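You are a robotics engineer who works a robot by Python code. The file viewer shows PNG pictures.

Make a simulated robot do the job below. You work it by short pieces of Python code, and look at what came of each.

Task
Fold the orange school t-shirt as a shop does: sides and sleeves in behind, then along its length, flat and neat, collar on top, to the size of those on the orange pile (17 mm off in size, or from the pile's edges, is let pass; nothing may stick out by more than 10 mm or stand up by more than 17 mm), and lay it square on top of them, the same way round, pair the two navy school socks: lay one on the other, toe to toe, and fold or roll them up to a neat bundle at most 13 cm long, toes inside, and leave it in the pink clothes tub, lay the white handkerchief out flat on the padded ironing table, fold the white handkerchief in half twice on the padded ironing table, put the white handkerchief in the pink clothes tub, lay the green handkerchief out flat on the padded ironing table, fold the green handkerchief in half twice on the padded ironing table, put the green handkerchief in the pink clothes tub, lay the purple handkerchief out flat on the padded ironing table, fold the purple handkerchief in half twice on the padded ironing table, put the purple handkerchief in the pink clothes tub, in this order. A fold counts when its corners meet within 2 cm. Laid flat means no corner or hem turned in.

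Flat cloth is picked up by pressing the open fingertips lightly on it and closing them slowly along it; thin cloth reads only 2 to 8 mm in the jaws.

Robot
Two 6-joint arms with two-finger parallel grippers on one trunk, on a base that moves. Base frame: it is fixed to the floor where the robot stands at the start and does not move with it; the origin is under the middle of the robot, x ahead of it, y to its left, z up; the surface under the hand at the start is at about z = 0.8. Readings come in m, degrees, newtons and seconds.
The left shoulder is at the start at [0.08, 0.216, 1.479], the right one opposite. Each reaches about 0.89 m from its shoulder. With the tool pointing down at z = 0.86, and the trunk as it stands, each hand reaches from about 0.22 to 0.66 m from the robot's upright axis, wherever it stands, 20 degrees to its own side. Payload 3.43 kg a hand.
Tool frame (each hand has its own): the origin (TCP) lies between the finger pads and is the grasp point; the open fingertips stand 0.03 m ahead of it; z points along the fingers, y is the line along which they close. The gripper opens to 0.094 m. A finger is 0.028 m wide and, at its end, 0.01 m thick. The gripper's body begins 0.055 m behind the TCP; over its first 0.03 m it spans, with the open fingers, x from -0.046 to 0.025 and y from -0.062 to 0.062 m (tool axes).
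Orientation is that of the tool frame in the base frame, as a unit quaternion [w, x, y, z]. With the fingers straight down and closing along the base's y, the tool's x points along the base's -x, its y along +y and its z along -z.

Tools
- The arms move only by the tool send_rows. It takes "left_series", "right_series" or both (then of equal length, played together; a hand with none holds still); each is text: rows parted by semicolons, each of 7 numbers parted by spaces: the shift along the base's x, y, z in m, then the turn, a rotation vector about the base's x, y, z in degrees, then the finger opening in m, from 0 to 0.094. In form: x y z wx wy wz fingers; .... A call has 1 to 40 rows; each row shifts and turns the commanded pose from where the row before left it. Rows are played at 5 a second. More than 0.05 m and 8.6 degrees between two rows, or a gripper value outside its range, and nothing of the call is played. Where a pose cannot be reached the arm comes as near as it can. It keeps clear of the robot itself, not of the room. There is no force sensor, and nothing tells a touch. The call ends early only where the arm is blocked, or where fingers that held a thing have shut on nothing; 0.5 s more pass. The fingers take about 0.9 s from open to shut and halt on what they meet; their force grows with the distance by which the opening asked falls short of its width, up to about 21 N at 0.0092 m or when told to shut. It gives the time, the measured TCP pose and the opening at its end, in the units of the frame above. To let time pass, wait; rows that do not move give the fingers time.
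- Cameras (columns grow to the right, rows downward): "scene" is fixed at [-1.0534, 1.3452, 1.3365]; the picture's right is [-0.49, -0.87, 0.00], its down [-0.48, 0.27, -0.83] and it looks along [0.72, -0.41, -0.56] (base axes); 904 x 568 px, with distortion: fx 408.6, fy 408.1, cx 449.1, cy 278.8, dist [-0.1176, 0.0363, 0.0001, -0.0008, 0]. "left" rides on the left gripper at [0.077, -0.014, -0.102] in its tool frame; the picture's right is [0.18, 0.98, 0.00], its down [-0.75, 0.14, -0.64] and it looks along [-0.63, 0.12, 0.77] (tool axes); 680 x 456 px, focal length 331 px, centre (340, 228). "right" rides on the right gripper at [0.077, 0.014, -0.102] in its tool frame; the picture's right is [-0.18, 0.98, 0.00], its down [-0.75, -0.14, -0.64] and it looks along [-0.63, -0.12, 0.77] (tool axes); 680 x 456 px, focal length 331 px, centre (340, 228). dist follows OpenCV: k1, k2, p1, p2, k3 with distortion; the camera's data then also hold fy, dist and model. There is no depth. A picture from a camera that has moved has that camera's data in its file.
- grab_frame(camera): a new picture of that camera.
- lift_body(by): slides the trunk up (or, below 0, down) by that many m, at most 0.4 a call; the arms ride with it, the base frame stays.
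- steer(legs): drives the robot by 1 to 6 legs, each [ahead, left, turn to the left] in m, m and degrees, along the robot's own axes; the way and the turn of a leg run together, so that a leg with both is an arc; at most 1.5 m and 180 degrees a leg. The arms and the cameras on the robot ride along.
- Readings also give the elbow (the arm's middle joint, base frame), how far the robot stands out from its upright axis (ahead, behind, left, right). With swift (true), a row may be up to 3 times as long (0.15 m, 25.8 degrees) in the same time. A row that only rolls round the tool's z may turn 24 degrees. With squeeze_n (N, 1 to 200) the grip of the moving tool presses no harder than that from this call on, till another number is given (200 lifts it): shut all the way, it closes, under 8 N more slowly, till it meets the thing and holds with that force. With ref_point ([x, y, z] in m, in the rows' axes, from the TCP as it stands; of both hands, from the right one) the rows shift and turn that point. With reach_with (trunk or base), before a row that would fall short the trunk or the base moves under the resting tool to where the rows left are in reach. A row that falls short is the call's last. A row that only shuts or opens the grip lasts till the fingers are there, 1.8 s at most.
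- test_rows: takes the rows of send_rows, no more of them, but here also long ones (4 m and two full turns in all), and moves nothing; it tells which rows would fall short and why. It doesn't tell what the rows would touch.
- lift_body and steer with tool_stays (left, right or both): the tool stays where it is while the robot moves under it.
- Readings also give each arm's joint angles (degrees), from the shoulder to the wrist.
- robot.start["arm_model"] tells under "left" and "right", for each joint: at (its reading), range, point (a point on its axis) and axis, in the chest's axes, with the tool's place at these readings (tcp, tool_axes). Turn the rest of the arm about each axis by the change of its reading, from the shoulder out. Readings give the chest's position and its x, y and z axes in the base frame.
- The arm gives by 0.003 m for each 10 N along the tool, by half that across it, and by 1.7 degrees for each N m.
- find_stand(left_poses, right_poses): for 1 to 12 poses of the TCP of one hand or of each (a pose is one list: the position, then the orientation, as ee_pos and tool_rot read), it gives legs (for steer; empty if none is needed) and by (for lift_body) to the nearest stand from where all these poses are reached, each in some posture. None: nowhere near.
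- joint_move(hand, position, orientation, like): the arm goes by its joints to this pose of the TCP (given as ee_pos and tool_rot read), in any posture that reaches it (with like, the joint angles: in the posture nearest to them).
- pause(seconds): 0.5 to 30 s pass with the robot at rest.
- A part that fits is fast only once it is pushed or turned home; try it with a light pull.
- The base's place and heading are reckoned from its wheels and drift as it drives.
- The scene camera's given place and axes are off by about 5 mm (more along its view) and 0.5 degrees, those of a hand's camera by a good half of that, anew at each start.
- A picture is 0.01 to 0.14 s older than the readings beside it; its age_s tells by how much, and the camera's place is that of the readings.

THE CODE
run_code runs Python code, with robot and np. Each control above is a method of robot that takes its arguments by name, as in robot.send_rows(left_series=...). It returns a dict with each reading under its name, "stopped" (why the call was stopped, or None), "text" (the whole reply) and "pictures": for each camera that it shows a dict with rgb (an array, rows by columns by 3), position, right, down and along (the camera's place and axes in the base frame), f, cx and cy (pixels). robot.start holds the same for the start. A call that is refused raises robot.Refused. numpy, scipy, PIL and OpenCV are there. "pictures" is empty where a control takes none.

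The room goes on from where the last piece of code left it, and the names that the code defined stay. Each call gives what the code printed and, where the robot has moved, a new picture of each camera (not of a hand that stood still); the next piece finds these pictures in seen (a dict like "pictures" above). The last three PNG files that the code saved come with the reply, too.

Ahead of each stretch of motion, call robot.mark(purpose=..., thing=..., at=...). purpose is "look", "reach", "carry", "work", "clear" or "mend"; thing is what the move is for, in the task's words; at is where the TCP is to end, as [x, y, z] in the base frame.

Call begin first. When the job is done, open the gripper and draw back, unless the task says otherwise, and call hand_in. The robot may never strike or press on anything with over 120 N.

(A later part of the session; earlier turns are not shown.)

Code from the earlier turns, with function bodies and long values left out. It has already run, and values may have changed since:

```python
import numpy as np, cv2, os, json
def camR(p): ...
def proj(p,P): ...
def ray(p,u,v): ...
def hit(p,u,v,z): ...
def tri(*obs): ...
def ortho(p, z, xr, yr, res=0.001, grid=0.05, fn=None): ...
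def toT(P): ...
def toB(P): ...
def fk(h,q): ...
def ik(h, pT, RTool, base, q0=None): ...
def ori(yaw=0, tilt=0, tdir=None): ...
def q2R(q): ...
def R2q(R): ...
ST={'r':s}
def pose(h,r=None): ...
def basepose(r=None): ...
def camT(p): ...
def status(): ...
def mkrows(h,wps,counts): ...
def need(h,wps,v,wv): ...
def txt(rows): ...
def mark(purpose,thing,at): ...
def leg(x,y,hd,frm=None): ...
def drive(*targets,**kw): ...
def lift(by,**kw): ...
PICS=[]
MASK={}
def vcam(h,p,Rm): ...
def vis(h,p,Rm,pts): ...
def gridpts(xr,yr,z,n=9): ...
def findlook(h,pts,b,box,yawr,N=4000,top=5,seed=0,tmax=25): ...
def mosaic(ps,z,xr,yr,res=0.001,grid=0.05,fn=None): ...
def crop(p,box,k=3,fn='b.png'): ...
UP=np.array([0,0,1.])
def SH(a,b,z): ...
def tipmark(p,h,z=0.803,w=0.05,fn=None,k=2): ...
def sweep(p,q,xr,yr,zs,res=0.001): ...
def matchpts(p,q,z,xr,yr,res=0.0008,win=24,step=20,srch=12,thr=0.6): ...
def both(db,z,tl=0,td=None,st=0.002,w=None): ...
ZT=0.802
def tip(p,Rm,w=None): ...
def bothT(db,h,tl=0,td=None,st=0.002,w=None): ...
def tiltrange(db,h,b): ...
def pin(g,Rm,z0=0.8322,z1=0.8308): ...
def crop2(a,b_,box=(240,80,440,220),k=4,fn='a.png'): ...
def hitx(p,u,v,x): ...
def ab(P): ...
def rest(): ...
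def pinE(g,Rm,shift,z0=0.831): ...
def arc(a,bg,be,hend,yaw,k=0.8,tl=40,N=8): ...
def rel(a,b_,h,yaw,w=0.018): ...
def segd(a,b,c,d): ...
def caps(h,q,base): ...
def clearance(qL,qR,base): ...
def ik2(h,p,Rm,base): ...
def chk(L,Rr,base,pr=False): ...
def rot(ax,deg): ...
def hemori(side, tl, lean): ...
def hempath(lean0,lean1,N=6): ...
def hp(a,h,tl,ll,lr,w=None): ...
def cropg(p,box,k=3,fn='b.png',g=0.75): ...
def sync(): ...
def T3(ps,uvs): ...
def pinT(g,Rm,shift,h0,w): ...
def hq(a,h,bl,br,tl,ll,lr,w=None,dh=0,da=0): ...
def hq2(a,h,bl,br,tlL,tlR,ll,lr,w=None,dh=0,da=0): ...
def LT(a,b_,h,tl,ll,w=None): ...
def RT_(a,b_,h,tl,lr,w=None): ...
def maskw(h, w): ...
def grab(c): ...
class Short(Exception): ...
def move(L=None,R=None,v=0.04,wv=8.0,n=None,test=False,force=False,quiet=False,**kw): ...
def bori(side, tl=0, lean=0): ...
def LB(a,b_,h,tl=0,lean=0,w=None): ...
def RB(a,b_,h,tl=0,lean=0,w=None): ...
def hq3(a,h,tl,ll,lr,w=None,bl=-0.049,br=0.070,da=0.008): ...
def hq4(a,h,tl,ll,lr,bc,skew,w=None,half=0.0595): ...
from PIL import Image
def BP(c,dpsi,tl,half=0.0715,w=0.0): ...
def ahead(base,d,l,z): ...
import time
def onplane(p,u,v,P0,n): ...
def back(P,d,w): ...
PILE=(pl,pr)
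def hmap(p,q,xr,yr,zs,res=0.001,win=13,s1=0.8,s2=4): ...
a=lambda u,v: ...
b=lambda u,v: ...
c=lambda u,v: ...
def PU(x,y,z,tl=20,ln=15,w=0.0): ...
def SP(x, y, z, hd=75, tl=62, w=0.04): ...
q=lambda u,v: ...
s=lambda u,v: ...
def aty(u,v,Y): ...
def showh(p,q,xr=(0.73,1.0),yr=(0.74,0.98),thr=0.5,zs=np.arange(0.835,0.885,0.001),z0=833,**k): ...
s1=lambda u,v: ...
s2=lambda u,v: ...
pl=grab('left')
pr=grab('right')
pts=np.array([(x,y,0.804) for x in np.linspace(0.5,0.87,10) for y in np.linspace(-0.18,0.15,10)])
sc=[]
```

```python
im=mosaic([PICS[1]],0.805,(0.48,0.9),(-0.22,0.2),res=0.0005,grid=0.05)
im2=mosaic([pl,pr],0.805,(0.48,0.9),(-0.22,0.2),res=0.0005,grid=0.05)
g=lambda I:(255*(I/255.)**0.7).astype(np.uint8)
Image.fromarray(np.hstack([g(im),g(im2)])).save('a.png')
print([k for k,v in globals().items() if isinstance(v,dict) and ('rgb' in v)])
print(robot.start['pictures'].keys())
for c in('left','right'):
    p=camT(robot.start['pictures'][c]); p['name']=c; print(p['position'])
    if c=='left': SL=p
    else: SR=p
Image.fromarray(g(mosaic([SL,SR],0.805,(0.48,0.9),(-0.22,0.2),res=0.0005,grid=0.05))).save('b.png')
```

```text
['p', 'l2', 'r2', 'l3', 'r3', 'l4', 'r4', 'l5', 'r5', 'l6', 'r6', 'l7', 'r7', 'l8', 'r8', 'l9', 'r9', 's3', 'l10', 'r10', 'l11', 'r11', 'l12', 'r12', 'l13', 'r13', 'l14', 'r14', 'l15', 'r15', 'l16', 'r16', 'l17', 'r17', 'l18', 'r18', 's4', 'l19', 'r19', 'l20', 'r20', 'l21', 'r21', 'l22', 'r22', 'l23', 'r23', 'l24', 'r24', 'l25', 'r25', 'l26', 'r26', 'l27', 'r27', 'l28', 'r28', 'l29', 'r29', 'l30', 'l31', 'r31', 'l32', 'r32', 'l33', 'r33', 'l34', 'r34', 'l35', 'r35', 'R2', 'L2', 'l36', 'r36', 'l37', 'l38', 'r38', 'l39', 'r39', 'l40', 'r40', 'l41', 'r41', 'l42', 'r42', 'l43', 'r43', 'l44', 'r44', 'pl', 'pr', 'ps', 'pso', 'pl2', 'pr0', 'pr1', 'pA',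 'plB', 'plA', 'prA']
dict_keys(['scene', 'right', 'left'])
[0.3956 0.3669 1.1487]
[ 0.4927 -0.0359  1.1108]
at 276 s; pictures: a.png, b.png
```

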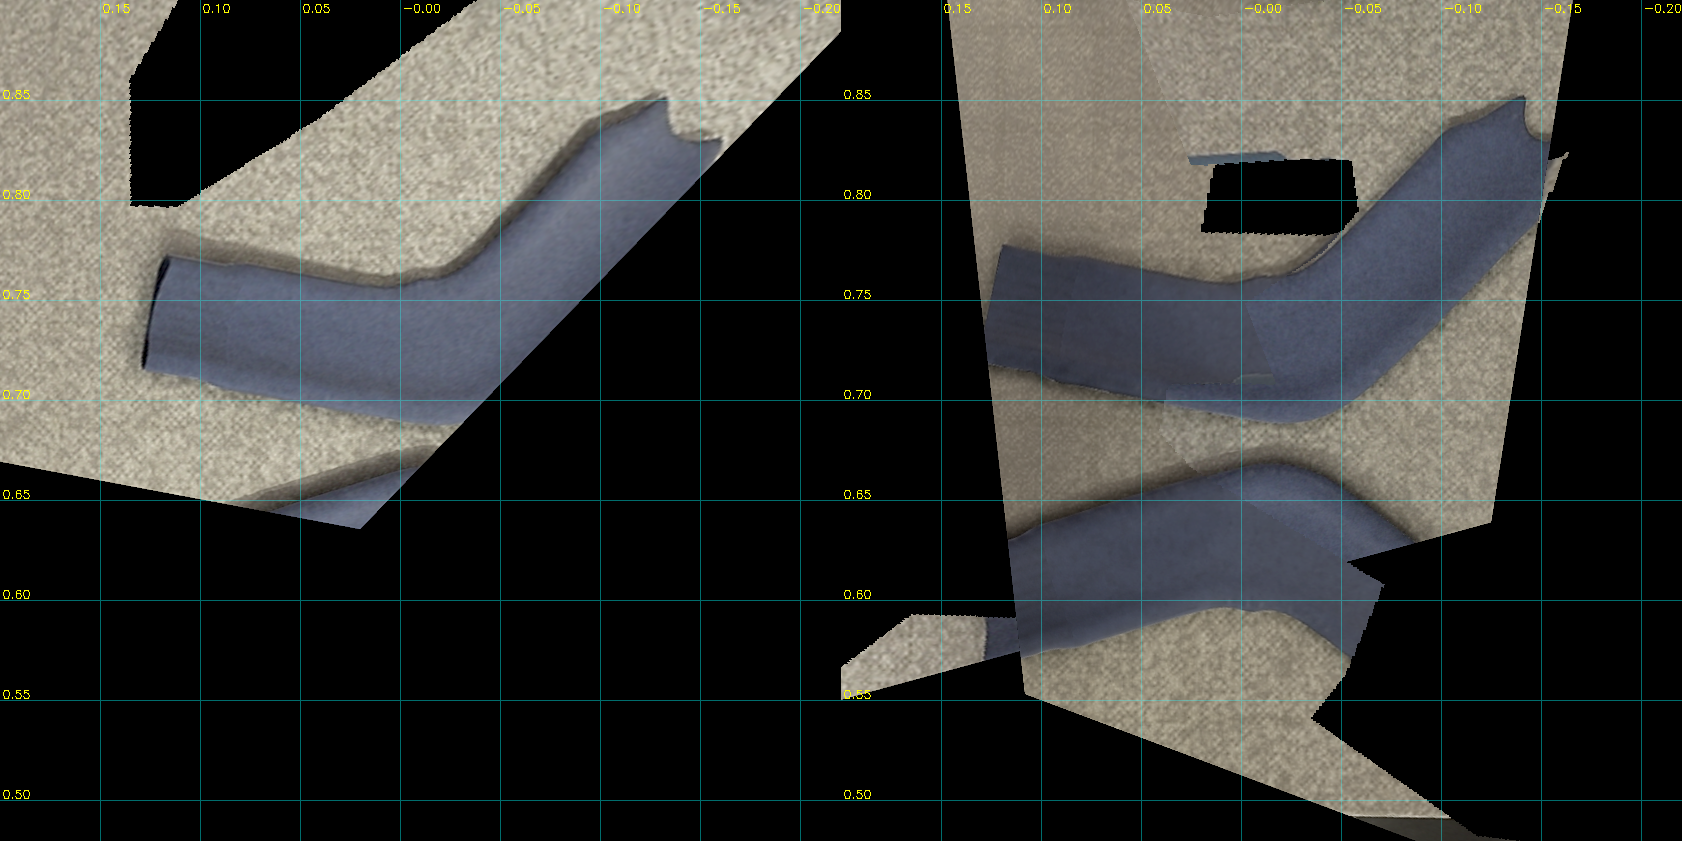

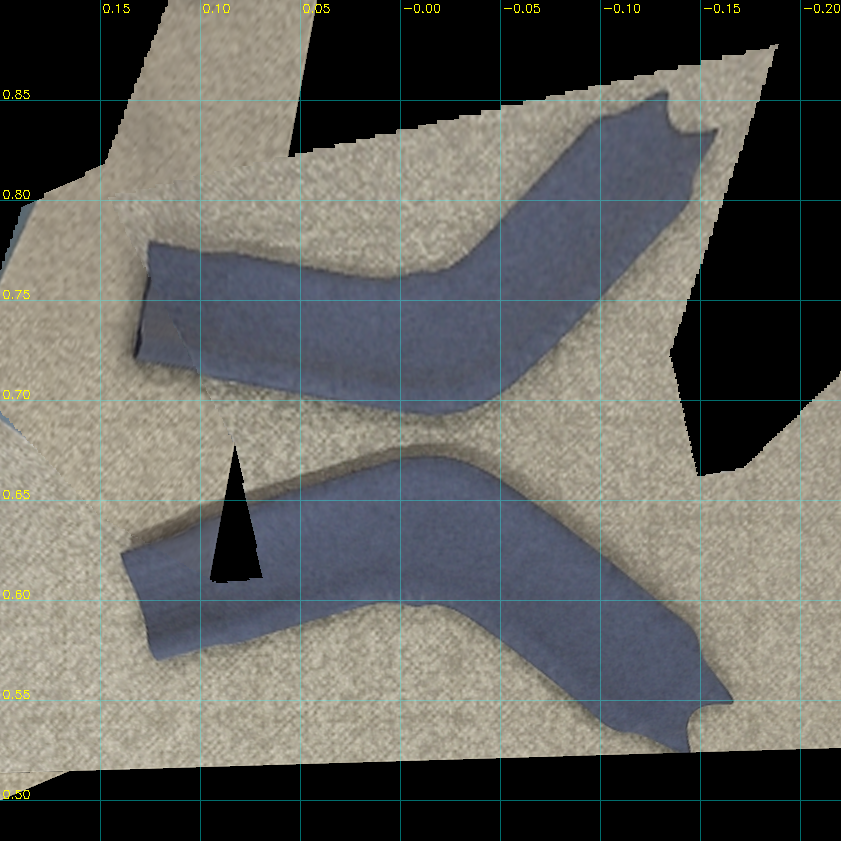

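```python
res=0.0005; xr=(0.48,0.9); yr=(-0.22,0.2)
def navy(I):
    I=cv2.GaussianBlur(I,(0,0),1).astype(int); return ((I[...,2]-I[...,0])>4).astype(np.uint8)
I0=mosaic([SR],0.805,xr,yr,res=res,grid=0); I0b=mosaic([SL,SR],0.805,xr,yr,res=res,grid=0)
I0=np.where(I0.sum(-1,keepdims=True)>0,I0,I0b)
m0=cv2.morphologyEx(navy(I0),cv2.MORPH_OPEN,np.ones((3,3)))
m0[470:585,205:268]|=((np.arange(470,585)[:,None]>(518-(np.arange(205,268)[None]-205)*0.31))).astype(np.uint8)
cs,_=cv2.findContours(m0,cv2.RETR_EXTERNAL,cv2.CHAIN_APPROX_NONE); cs=sorted(cs,key=cv2.contourArea)[-2:]
toxy=lambda c:np.stack([xr[1]-c[:,0,1]*res,yr[1]-c[:,0,0]*res],1)
A_,B_=[toxy(c) for c in cs]
if A_[:,0].mean()<B_[:,0].mean(): A_,B_=B_,A_
# present edge points
from scipy.spatial import cKDTree
from scipy.optimize import least_squares
E=[]
for p in (pl,pr):
    I=mosaic([p],0.805,xr,yr,res=res,grid=0); ok=cv2.erode((I.sum(-1)>0).astype(np.uint8),np.ones((25,25)))
    m=cv2.morphologyEx(navy(I),cv2.MORPH_OPEN,np.ones((5,5))); e=(m-cv2.erode(m,np.ones((3,3))))*ok
    r_,c_=np.nonzero(e); E.append(np.stack([xr[1]-r_*res,yr[1]-c_*res],1))
E=np.vstack(E); cen=np.array([0.68,0.0])
def rig(P,x): 
    c,s=np.cos(x[2]),np.sin(x[2]); return (P-cen)@np.array([[c,s],[-s,c]])+cen+x[:2]
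f=lambda x:cKDTree(rig(np.vstack([A_,B_]),x)).query(E)[0]
sol=least_squares(f,[-0.003,-0.005,0.0],loss='soft_l1',f_scale=0.001,x_scale=[.001,.001,.01]); print(sol.x,np.median(f(sol.x)))
FAR,NEAR=rig(A_,sol.x),rig(B_,sol.x)
def refl(P,x):
    n=np.array([np.cos(x[1]),np.sin(x[1])]); t=np.array([-n[1],n[0]]); o=np.array([x[0],0]); P=np.array(P,float)
    return P-2*((P-o)@n)[...,None]*n+x[2]*t
tr=cKDTree(NEAR); sol2=least_squares(lambda x:tr.query(refl(FAR,x))[0],[0.677,0.06,0.0],loss='soft_l1',f_scale=0.002,x_scale=[.001,.01,.001]); MIR=sol2.x
print(MIR,np.degrees(MIR[1]),np.median(sol2.fun))
def draw(im,P,col,xr,yr,res,closed=True):
    cv2.polylines(im,[np.stack([(yr[1]-P[:,1])/res,(xr[1]-P[:,0])/res],1).round().astype(np.int32)],closed,col,1)
im=g(mosaic([pl,pr],0.805,xr,yr,res=res,grid=0.05)).copy()
draw(im,FAR,(255,0,0),xr,yr,res); draw(im,NEAR,(0,255,0),xr,yr,res); draw(im,refl(FAR,MIR),(255,255,0),xr,yr,res)
Image.fromarray(im).save('a.png')
showh(pl,pr,xr=(0.58,0.80),yr=(-0.10,0.06),zs=np.arange(0.797,0.83,0.001),z0=802,thr=0.35)
```

```text
[-0.0031 -0.0018 -0.0181] 0.0007820299994897123
[0.6778 0.0457 0.0105] 2.6174035950760794 0.0008813086471193054
        40   28   16    4   -8  -20  -32  -44  -56  -68  -80
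0.785    .    .    .    .    .    .    .    .   -3    1    0
0.773    .    .    .    .    .    .    .    .   11   17    0
0.761    .    .    .    .    .    .    .   15    .    .    .
0.749    .    .    .    .    0   18   25    0    .    .    0
0.737    .    .    .    .    .    .    .    0    1    1    0
0.725    .    .    .    .   -1   -4    .    .    7   14    .
0.713    .    .    .    0    0    0   -1    .    .    .    .
0.701    .    .    .    .    .    .    .    .    .    .    .
0.689    .    .    .    .    .    .    .    .    .    .    .
0.677   -2    .    .    .    .    .    .    .    .    .    .
0.665    .    .    .    .    .    .    .    .    .    .    .
0.653    .    .    8    .    .    .    .    .    .    .    .
0.641    .    .    2    .    .    .    .    .    .    .    .
0.629    .    .    0    0   24    .    .    .    .    .    .
0.617    .    .    .    .    .   12    1    .    .    .    .
0.605    .    .    .    .    .    .    .    .    .    .    .
at 276 s; pictures: a.png
```

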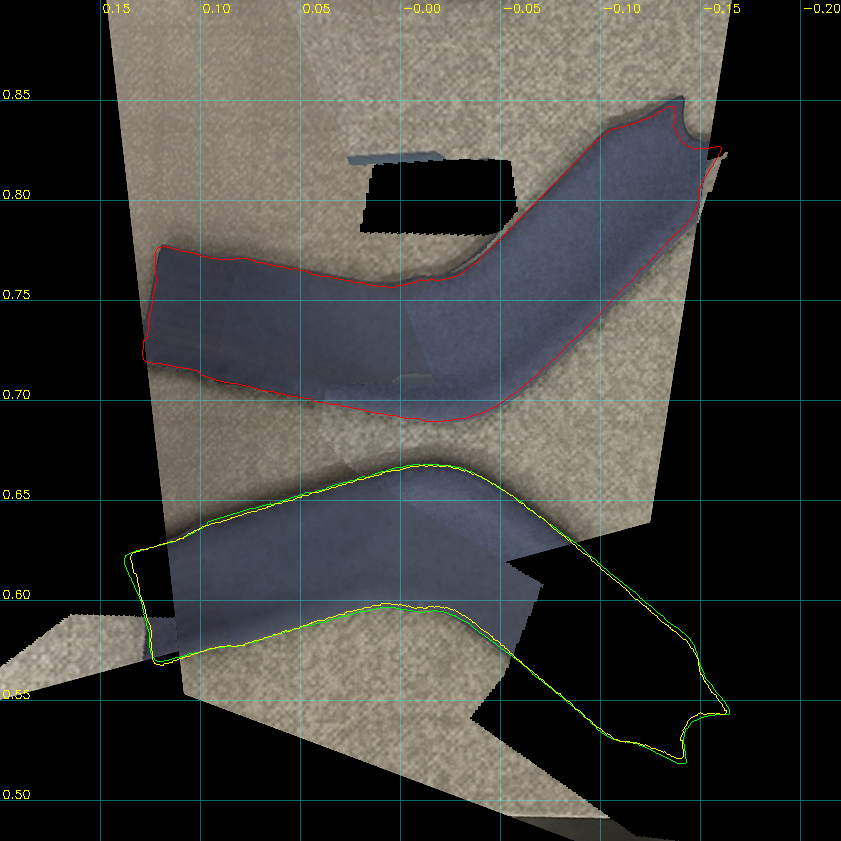

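```python
from scipy.spatial import ConvexHull
from scipy.spatial.distance import pdist
from matplotlib.path import Path as MPath
```

```text
Traceback (most recent call last):
  File "code141", line 3, in <module>
    from matplotlib.path import Path as MPath
ModuleNotFoundError: No module named 'matplotlib'
at 276 s; pictures: none, as the robot has not moved
```

```python
from scipy.spatial import ConvexHull
from scipy.spatial.distance import pdist
def fill(P,step=0.002):
    o=P.min(0)-0.004; Q=((P-o)/step*8).round().astype(np.int32); m=np.zeros((int(Q[:,1].max()/8)+3,int(Q[:,0].max()/8)+3),np.uint8)
    cv2.fillPoly(m,[Q],1,shift=3); r_,c_=np.nonzero(m); return np.stack([c_,r_],1)*step+o
SK=fill(NEAR)
HEEL=np.array([0.632,-0.010]); CUFF=np.array([0.596,0.129]); TOE=np.array([0.532,-0.152])
uf=(TOE-HEEL)/np.linalg.norm(TOE-HEEL); ul=(CUFF-HEEL)/np.linalg.norm(CUFF-HEEL)
print(np.linalg.norm(TOE-HEEL),np.linalg.norm(CUFF-HEEL),np.degrees(np.arctan2(uf[1],uf[0])),np.degrees(np.arctan2(ul[1],ul[0])))
r2d=lambda v,a:np.array([np.cos(a)*v[0]-np.sin(a)*v[1],np.sin(a)*v[0]+np.cos(a)*v[1]])
def fold2(P,o,n,loss):
    d=(P-o)@n; Q=P.copy(); s=d>0; Q[s]=P[s]-(d[s]+np.maximum(d[s]-loss,0))[:,None]*n; return Q,s
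def bundle(x,l1=0.012,l2=0.022):
    Q,s1=fold2(SK,HEEL+x[0]*uf,r2d(uf,np.radians(x[1])),l1)
    Q,s2=fold2(Q,HEEL+x[2]*ul,r2d(ul,np.radians(x[3])),l2); return Q,s1,s2
istoe=(SK-HEEL)@uf>0.135
out=[]
for a in np.arange(0.05,0.095,0.005):
  for b_ in range(-10,35,5):
    for c in np.arange(0.0,0.055,0.005):
      for d in range(-35,5,5):
        Q,s1,s2=bundle((a,b_,c,d))
        if (s1&s2).any(): continue
        H=Q[ConvexHull(Q).vertices]; D=pdist(H).max(); rc=cv2.minAreaRect(H.astype(np.float32))[1]
        cov=(cKDTree(Q[s2]).query(Q[istoe])[0]<0.002).mean()
        out.append((round(D,4),round(max(rc),3),round(min(rc),3),round(cov,2),round(a,3),b_,round(c,3),d))
for o in sorted(out)[:8]: print(o)
print()
for o in sorted([o for o in out if o[3]>=0.99])[:8]: print(o)
```

```text
0.17367786272291583 0.1435862110371327 -125.15417763214744 104.52014901853704
(np.float64(0.116), 0.116, 0.091, np.float64(0.61), np.float64(0.06), -5, np.float64(0.03), -5)
(np.float64(0.1182), 0.114, 0.103, np.float64(0.64), np.float64(0.06), -10, np.float64(0.025), 0)
(np.float64(0.1186), 0.117, 0.097, np.float64(0.39), np.float64(0.06), -5, np.float64(0.035), -10)
(np.float64(0.1188), 0.118, 0.097, np.float64(0.81), np.float64(0.06), -5, np.float64(0.03), 0)
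(np.float64(0.119), 0.109, 0.102, np.float64(0.94), np.float64(0.065), -5, np.float64(0.025), 0)
(np.float64(0.1197), 0.11, 0.107, np.float64(0.34), np.float64(0.06), -10, np.float64(0.03), -5)
(np.float64(0.1197), 0.116, 0.093, np.float64(0.93), np.float64(0.07), 5, np.float64(0.035), -15)
(np.float64(0.1197), 0.119, 0.096, np.float64(0.55), np.float64(0.055), -5, np.float64(0.035), 0)

(np.float64(0.1208), 0.105, 0.104, np.float64(0.99), np.float64(0.07), -5, np.float64(0.02), 0)
(np.float64(0.1216), 0.122, 0.087, np.float64(1.0), np.float64(0.07), 0, np.float64(0.03), -5)
(np.float64(0.1223), 0.12, 0.094, np.float64(1.0), np.float64(0.075), 0, np.float64(0.025), -5)
(np.float64(0.1235), 0.105, 0.105, np.float64(0.99), np.float64(0.07), -5, np.float64(0.025), 0)
(np.float64(0.1239), 0.119, 0.085, np.float64(1.0), np.float64(0.075), 0, np.float64(0.025), -10)
(np.float64(0.124), 0.109, 0.103, np.float64(1.0), np.float64(0.065), 0, np.float64(0.035), 0)
(np.float64(0.124), 0.117, 0.095, np.float64(0.99), np.float64(0.07), 10, np.float64(0.04), -15)
(np.float64(0.1243), 0.108, 0.105, np.float64(1.0), np.float64(0.075), -5, np.float64(0.02), 0)
at 276 s; pictures: none, as the robot has not moved
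```

```python
an=np.degrees(MIR[1]); nn=np.array([np.cos(MIR[1]),np.sin(MIR[1]),0]); tt=np.array([-nn[1],nn[0],0]); O=np.array([MIR[0],0,ZT])
def SKP(side,d,t,h,tl=0,w=None): return tip(O+d*nn+t*tt+h*UP,ori(an-90*side,tl,an),w)
dt=lambda P:((np.r_[P,ZT]-O)@nn,(np.r_[P,ZT]-O)@tt)
dL,tL=dt((0.751,0.102)); dR,tR=dt((0.822,-0.124)); print(dL,tL,dR,tR)
wL,wR=0.029,0.032; sh=MIR[2]
preL,preR=SKP(1,dL+wL/2,tL,0.045,0,wL),SKP(-1,dR+wR/2,tR,0.045,0,wR)
FL=[(dL+0.002,0.0,0,0),(0.064,0.04,0.1,4),(0.03,0.075,0.4,14),(0.0,0.068,0.8,22),(-0.045,0.054,1,32),(-0.07,0.032,1,38),(-dL,0.02,1,40)]
FR=[(dR+0.002,0.0,0,0),(0.108,0.075,0.1,4),(0.03,0.135,0.4,14),(-0.008,0.127,0.8,22),(-0.08,0.097,1,32),(-0.122,0.05,1,38),(-dR,0.02,1,40)]
WL=[SKP(1,d,tL+k*sh,h,tl,0.0) for d,h,k,tl in FL]; WR=[SKP(-1,d,tR+k*sh,h,tl,0.0) for d,h,k,tl in FR]
bb=tuple(basepose())[:3]+(1.3292,)
print(chk([preL]+WL,[preR]+WR,bb,pr=True))
move(L=[preL]+WL,R=[preR]+WR,test=True)
```

```text
0.0777951491177433 0.0985501867885872 0.13840046630776495 -0.13045635357281135
[ -12.   27.    0.   79.    0. -107.  -74.] [ -9.  41.   0.  56.  -0. -97. -84.] (0, 0, 135)
[ -13.   24.    0.   76.    0. -101.  -74.] [-10.  38.   0.  53.  -0. -91. -84.] (0, 0, 135)
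[ -14.   20.    0.   90.   -1. -106.  -73.] [ -10.   30.    0.   81.   -1. -107.  -83.] (0, 0, 137)
[ -16.   11.    0.  109.   -5. -106.  -72.] [ -13.   16.    0.  113.   -3. -115.  -82.] (0, 2, 137)
[-19.   1.   0. 117.  -8. -98. -70.] [ -15.    5.    0.  124.   -5. -108.  -80.] (0, 0, 137)
[-26. -12.   0. 125. -15. -84. -63.] [-21. -15.   0. 135.  -9. -90. -75.] (0, 0, 137)
[-31. -20.   0. 124. -21. -73. -55.] [-28. -28.   0. 133. -16. -70. -65.] (0, 0, 137)
[-33. -22.   0. 123. -24. -69. -51.] [-31. -32.   0. 129. -20. -61. -58.] (0, 0, 137)
[(0, 0, 135), (0, 0, 135), (0, 0, 137), (0, 2, 137), (0, 0, 137), (0, 0, 137), (0, 0, 137), (0, 0, 137)]
20 rows [4, 2, 3, 3, 2, 3, 2, 1] every row is in reach
at 276 s; pictures: scene
```

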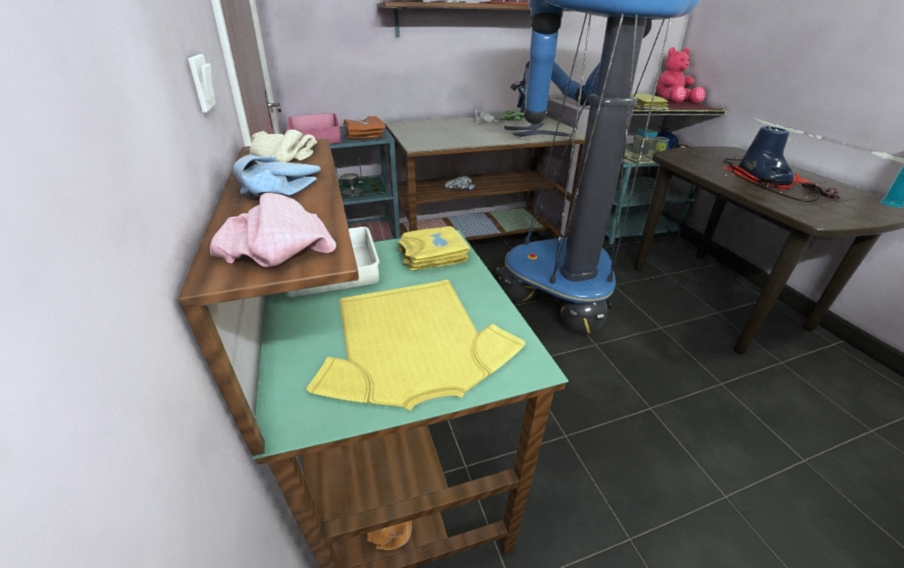

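```python
sync()
mark('reach','navy school sock',preR[0]-[0,0,0.045])
move(L=[preL],R=[preR],v=0.03)
pl=grab('left'); pr=grab('right')
a=tipmark(pl,'left',0.803,wL); b=tipmark(pr,'right',0.803,wR)
Image.fromarray(g(np.hstack([a[0:520,340:1020],b[0:520,340:1020]]))).save('a.png')
im=g(mosaic([pl,pr],0.805,xr,yr,res=res,grid=0.05)).copy()
draw(im,FAR,(255,0,0),xr,yr,res); draw(im,NEAR,(0,255,0),xr,yr,res); Image.fromarray(im).save('b.png')
```

```text
left tip [0.7655 0.103  0.8468] err mm [ 0.1  0.3 -0.2] deg 0.2 w 0.0286 t 278.0
right tip [ 0.8376 -0.1225  0.8473] err mm [-0.4  0.8  0.3] deg 0.2 w 0.0307 t 278.0
at 278 s; pictures: scene, right, left, a.png, b.png
```

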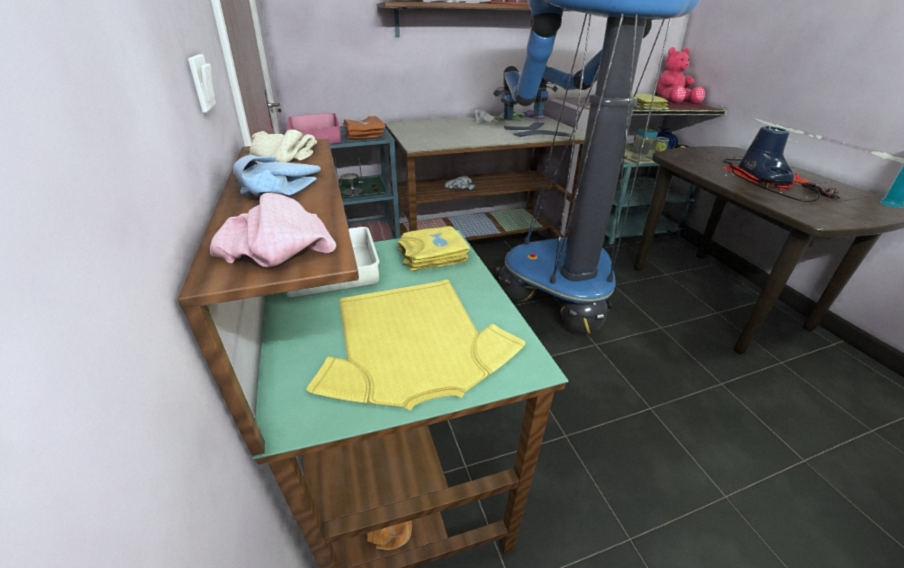

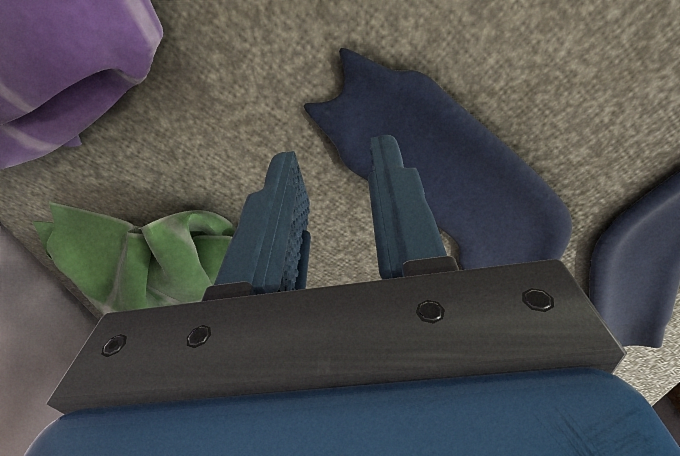

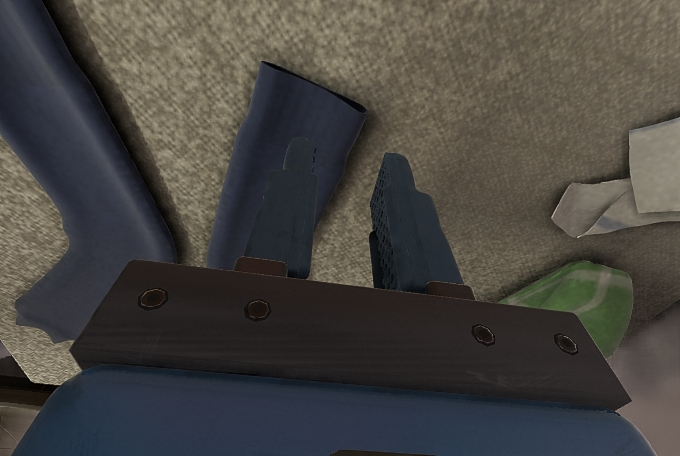

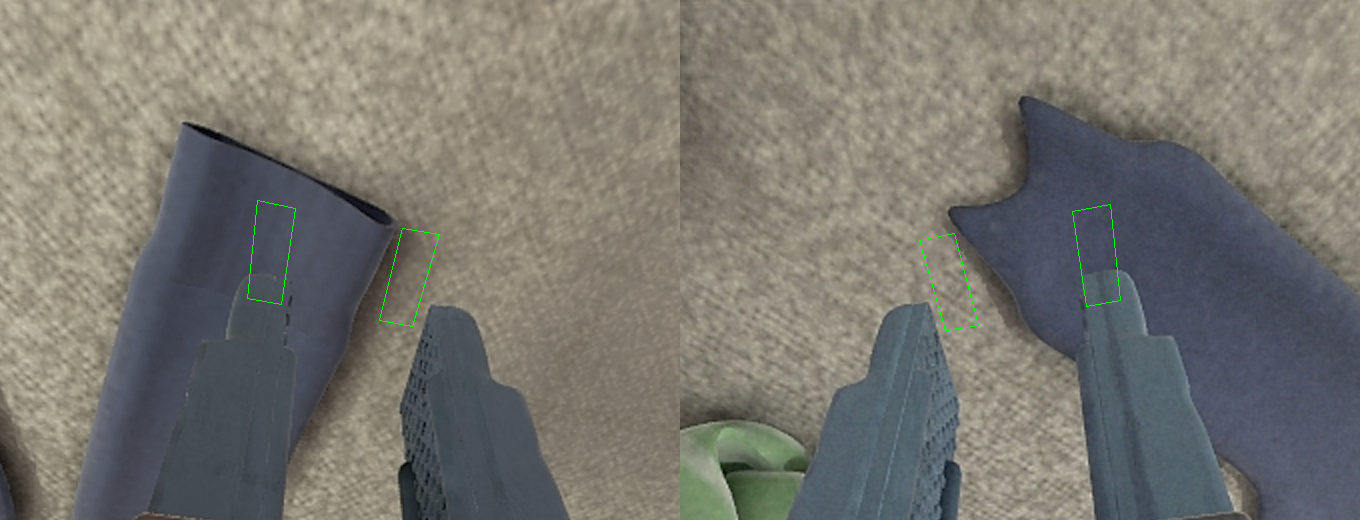

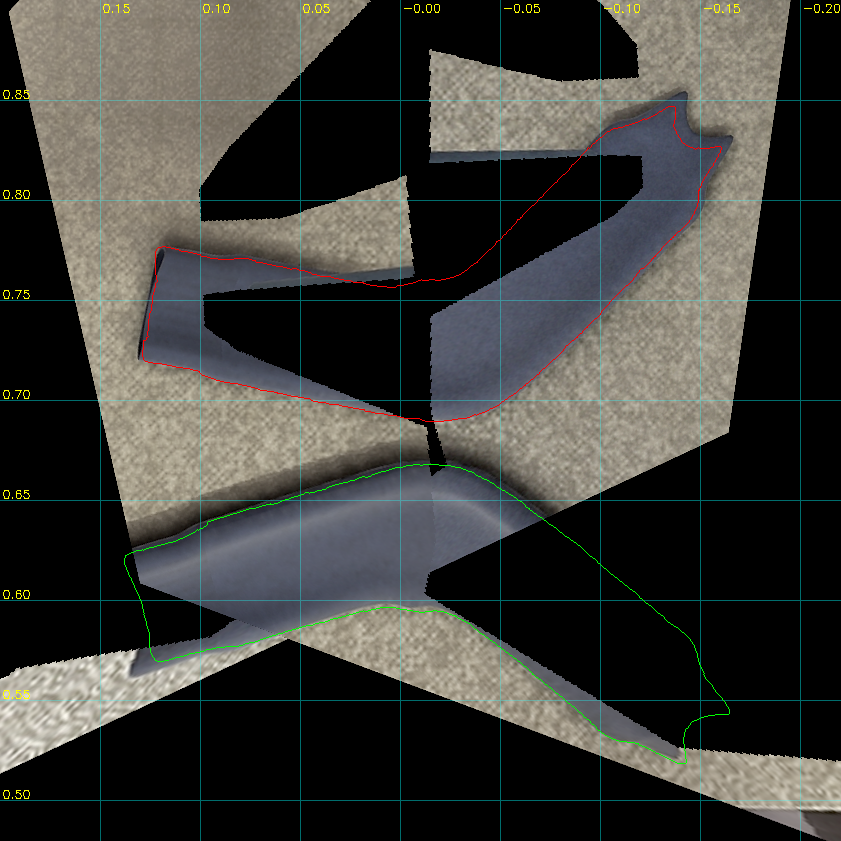

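```python
move(L=[SKP(1,dL+wL/2,tL,0.012,0,wL),SKP(1,dL+wL/2,tL,0.0005,0,wL),SKP(1,dL+0.002,tL,0.0005,0,0.0),(None,None,0.0)],
     R=[SKP(-1,dR+wR/2+0.001,tR,0.012,0,wR),SKP(-1,dR+wR/2+0.001,tR,0.0005,0,wR),SKP(-1,dR+0.002,tR,0.0005,0,0.0),(None,None,0.0)],n=[2,2,5,1])
pl=grab('left'); pr=grab('right')
Image.fromarray(g(cv2.resize(np.hstack([pl['rgb'][40:300,170:510],pr['rgb'][40:300,170:510]]),None,fx=2,fy=2,interpolation=cv2.INTER_CUBIC))).save('a.png')
```

```text
left tip [0.7528 0.1022 0.8029] err mm [-0.1  0.2  0.4] deg 0.3 w 0.0029 t 280.3
right tip [ 0.8235 -0.1238  0.8033] err mm [-0.5  0.2  0.8] deg 0.2 w 0.0019 t 280.3
at 280 s; pictures: scene, right, left, a.png
```

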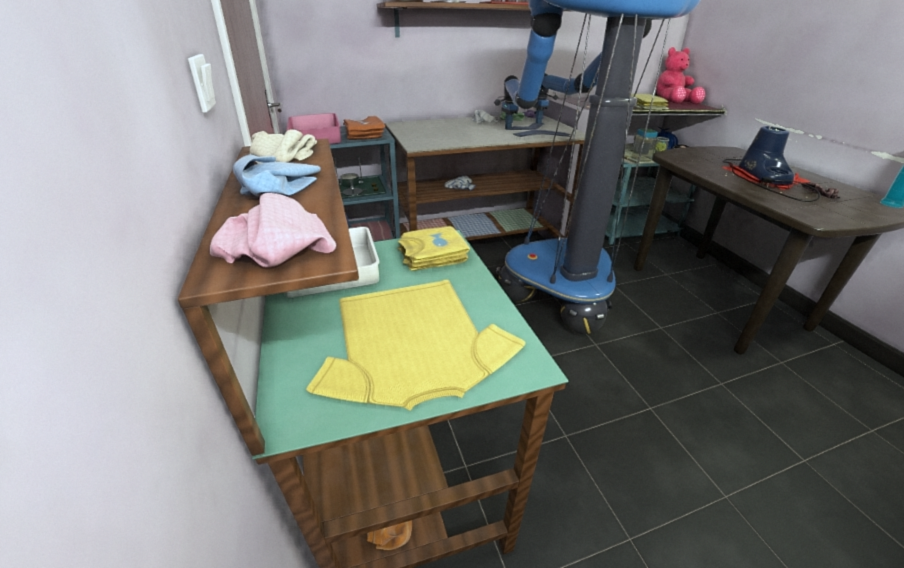

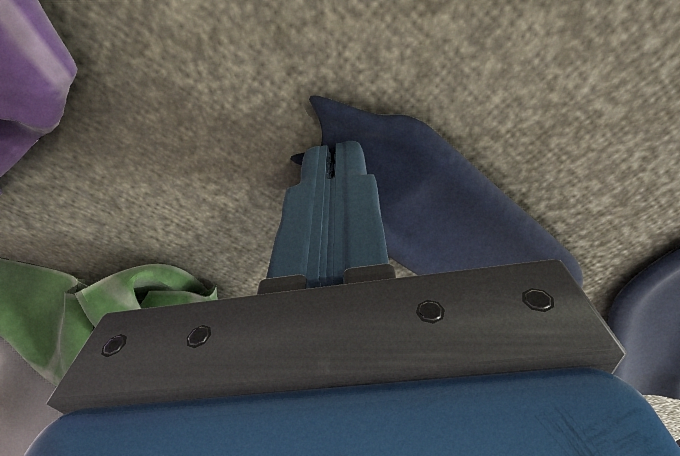

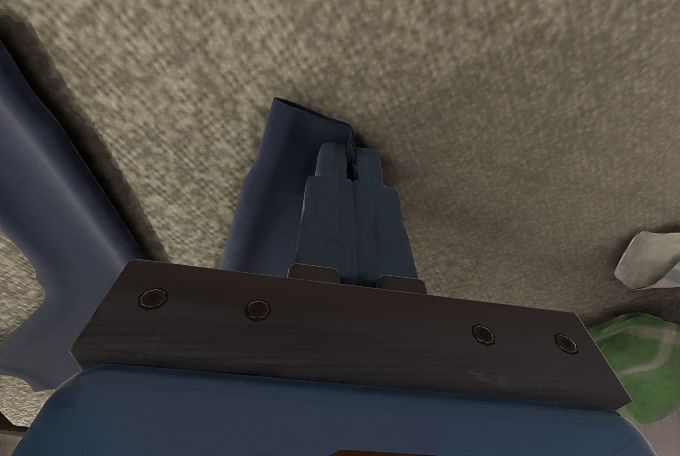

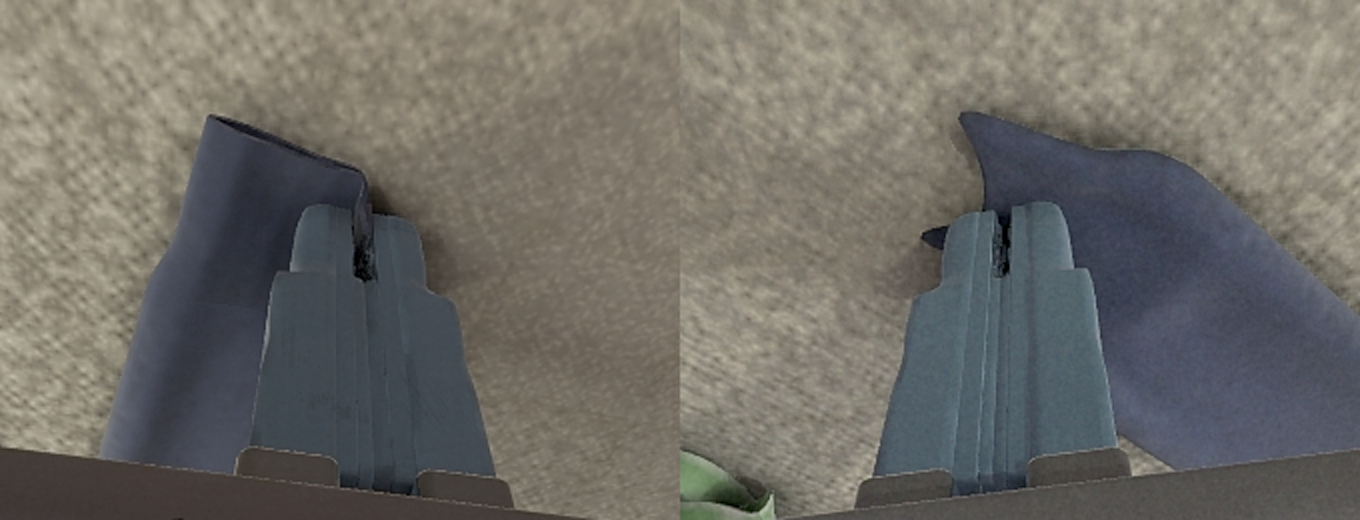

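```python
mark('carry','navy school sock',WR[-1][0])
move(L=WL[1:3],R=WR[1:3],v=0.02)
pl=grab('left'); pr=grab('right')
```

```text
left tip [0.7029 0.1044 0.8767] err mm [ 0.1  0.5 -0.2] deg 0.5 w 0.0029 t 283.0
right tip [ 0.7138 -0.1242  0.9361] err mm [ 0.2  0.7 -0.9] deg 0.3 w 0.0019 t 283.0
at 283 s; pictures: scene, right, left
```

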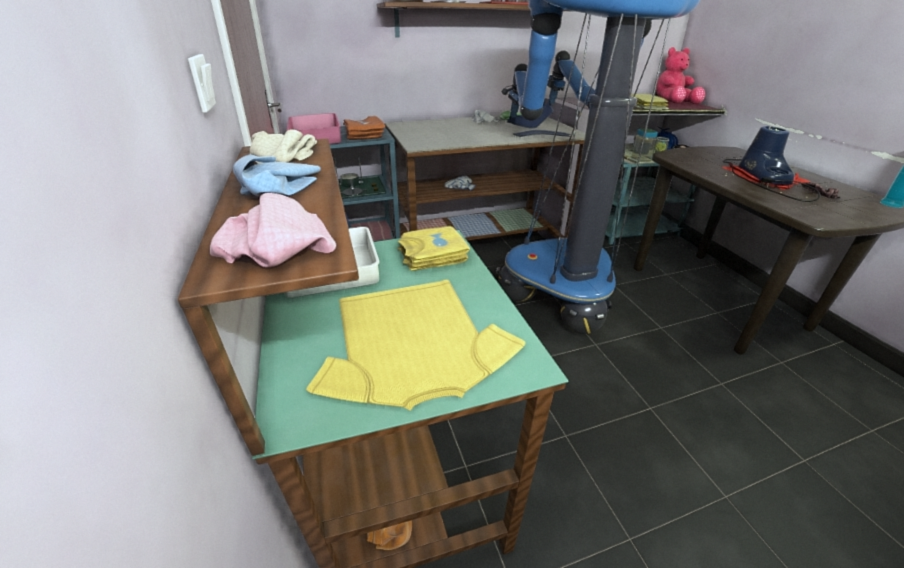

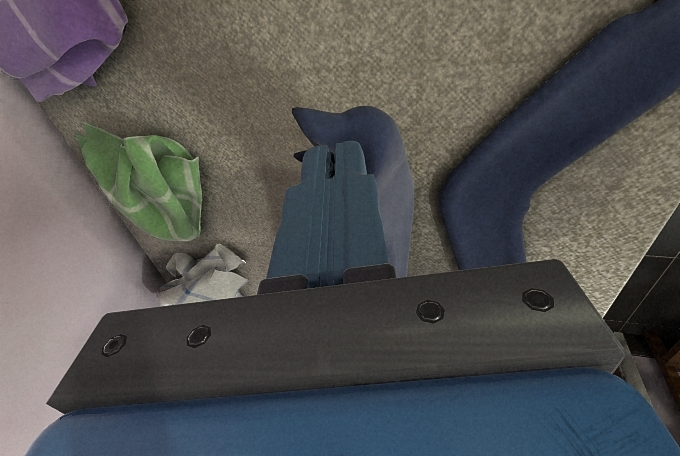

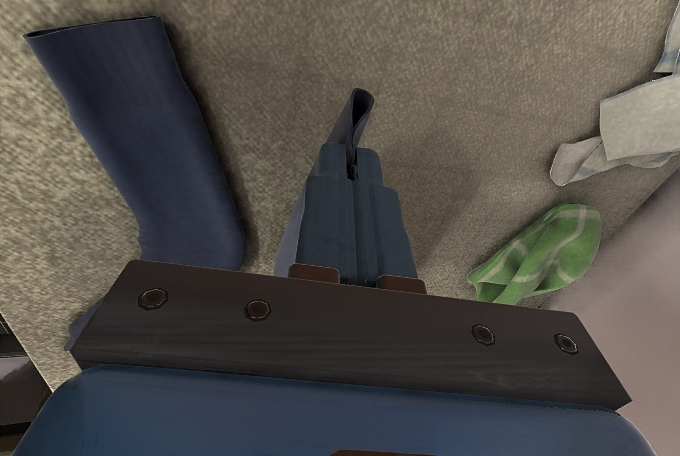

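```python
for z in (0.805,0.815,0.83,0.85): print(z,hit(pr,413,200,z),hit(pr,407,265,z),hit(pl,277,255,z),hit(pl,288,225,z),hit(pl,360,90,z))
Image.fromarray(g(cv2.resize(np.hstack([pl['rgb'][60:300,220:440],pr['rgb'][60:300,260:480]]),None,fx=3,fy=3,interpolation=cv2.INTER_CUBIC))).save('a.png')
im=g(mosaic([pl,pr],0.805,xr,yr,res=res,grid=0.05)).copy()
draw(im,NEAR,(0,255,0),xr,yr,res); Image.fromarray(im).save('b.png')
ps=grab('scene'); cropg(ps,(490,90,590,150),10,'c.png',0.7)
```

```text
0.805 [ 0.6922 -0.0156  0.805 ] [0.699  0.0739 0.805 ] [ 0.6943 -0.021   0.805 ] [0.6993 0.0123 0.805 ] [0.7292 0.1208 0.805 ]
0.815 [ 0.6914 -0.023   0.815 ] [0.6979 0.063  0.815 ] [ 0.6923 -0.0107  0.815 ] [0.697  0.0209 0.815 ] [0.7254 0.1238 0.815 ]
0.83 [ 0.6901 -0.034   0.83  ] [0.6963 0.0467 0.83  ] [0.6893 0.0047 0.83  ] [0.6936 0.0337 0.83  ] [0.7197 0.1283 0.83  ]
0.85 [ 0.6885 -0.0487  0.85  ] [0.6941 0.025  0.85  ] [0.6853 0.0252 0.85  ] [0.6891 0.0509 0.85  ] [0.7122 0.1344 0.85  ]
at 284 s; pictures: a.png, b.png, c.png
```

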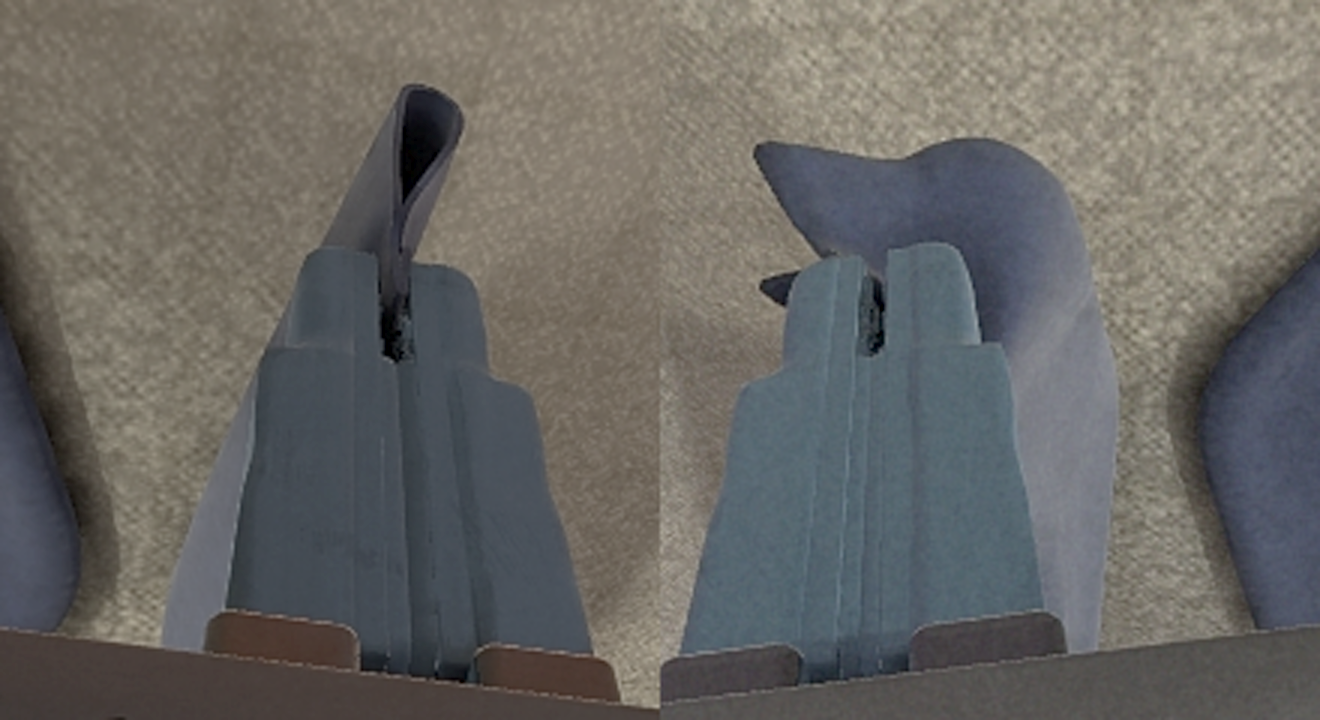

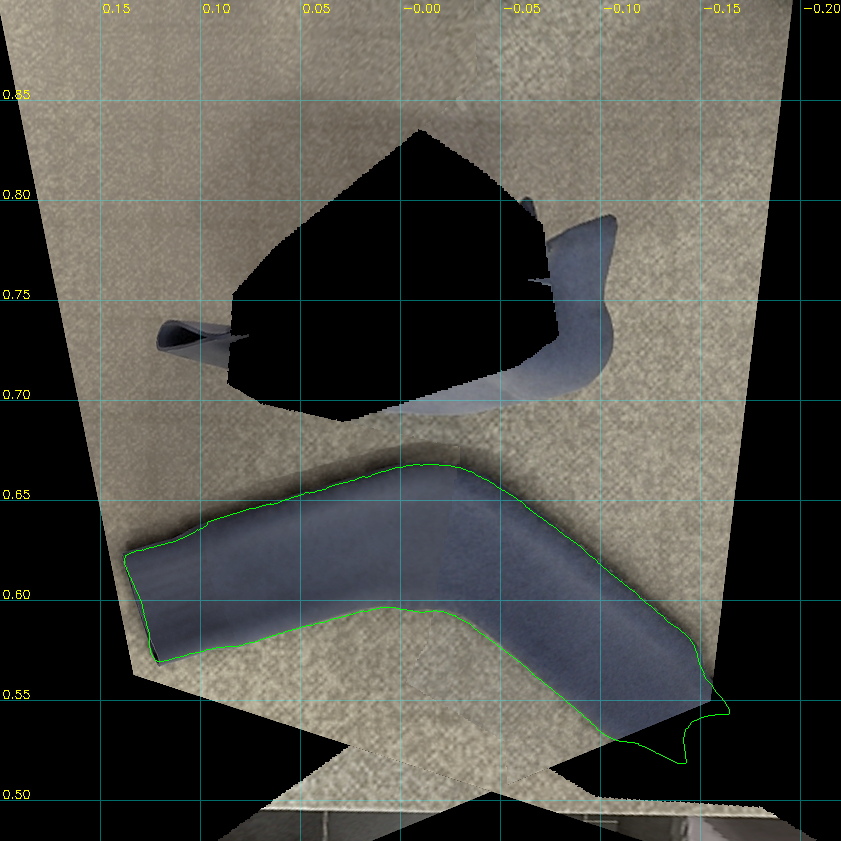

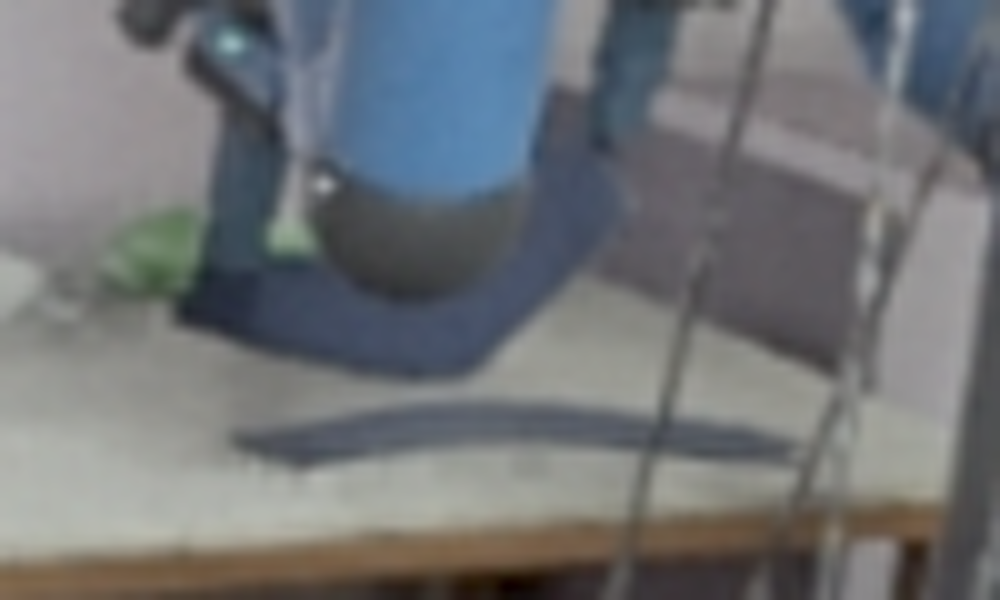

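```python
print(hitx(ps,490+42.5,90+37.9,0.697),hitx(ps,490+48,90+40.0,0.662), hitx(ps,490+23.5,90+44,0.622),hitx(ps,490+17.8,90+31.8,0.712))
```

```text
[0.697  0.001  0.8145] [ 0.662  -0.0143  0.8106] [0.622  0.1477 0.8085] [0.712  0.1426 0.8508]
at 284 s; pictures: none, as the robot has not moved
```

```python
FL=[(0.017,0.065,0.6,20),(-0.016,0.064,0.9,28),(-0.047,0.05,1,36),(-0.066,0.032,1,42)]
FR=[(0.02,0.124,0.6,20),(-0.033,0.119,0.9,28),(-0.083,0.093,1,38),(-0.113,0.055,1,46)]
WL=[SKP(1,d,tL+k*sh,h,tl,0.0) for d,h,k,tl in FL]; WR=[SKP(-1,d,tR+k*sh,h,tl,0.0) for d,h,k,tl in FR]
move(L=WL,R=WR,v=0.018)
pl=grab('left'); pr=grab('right'); ps=grab('scene'); cropg(ps,(490,90,590,150),10,'c.png',0.7)
ims=[]
for p in (pl,pr):
    im=g(mosaic([p],0.812,(0.48,0.75),yr,res=res,grid=0.05)).copy(); draw(im,NEAR,(0,255,0),(0.48,0.75),yr,res); ims.append(im)
Image.fromarray(np.vstack(ims)).save('b.png')
```

```text
left tip [0.606  0.1055 0.8342] err mm [-0.9 -0.3  0.2] deg 0.4 w 0.0029 t 287.2
right tip [ 0.5687 -0.1244  0.8573] err mm [-1.6  0.6  0.4] deg 0.2 w 0.0019 t 287.2
at 287 s; pictures: scene, right, left, c.png, b.png
```

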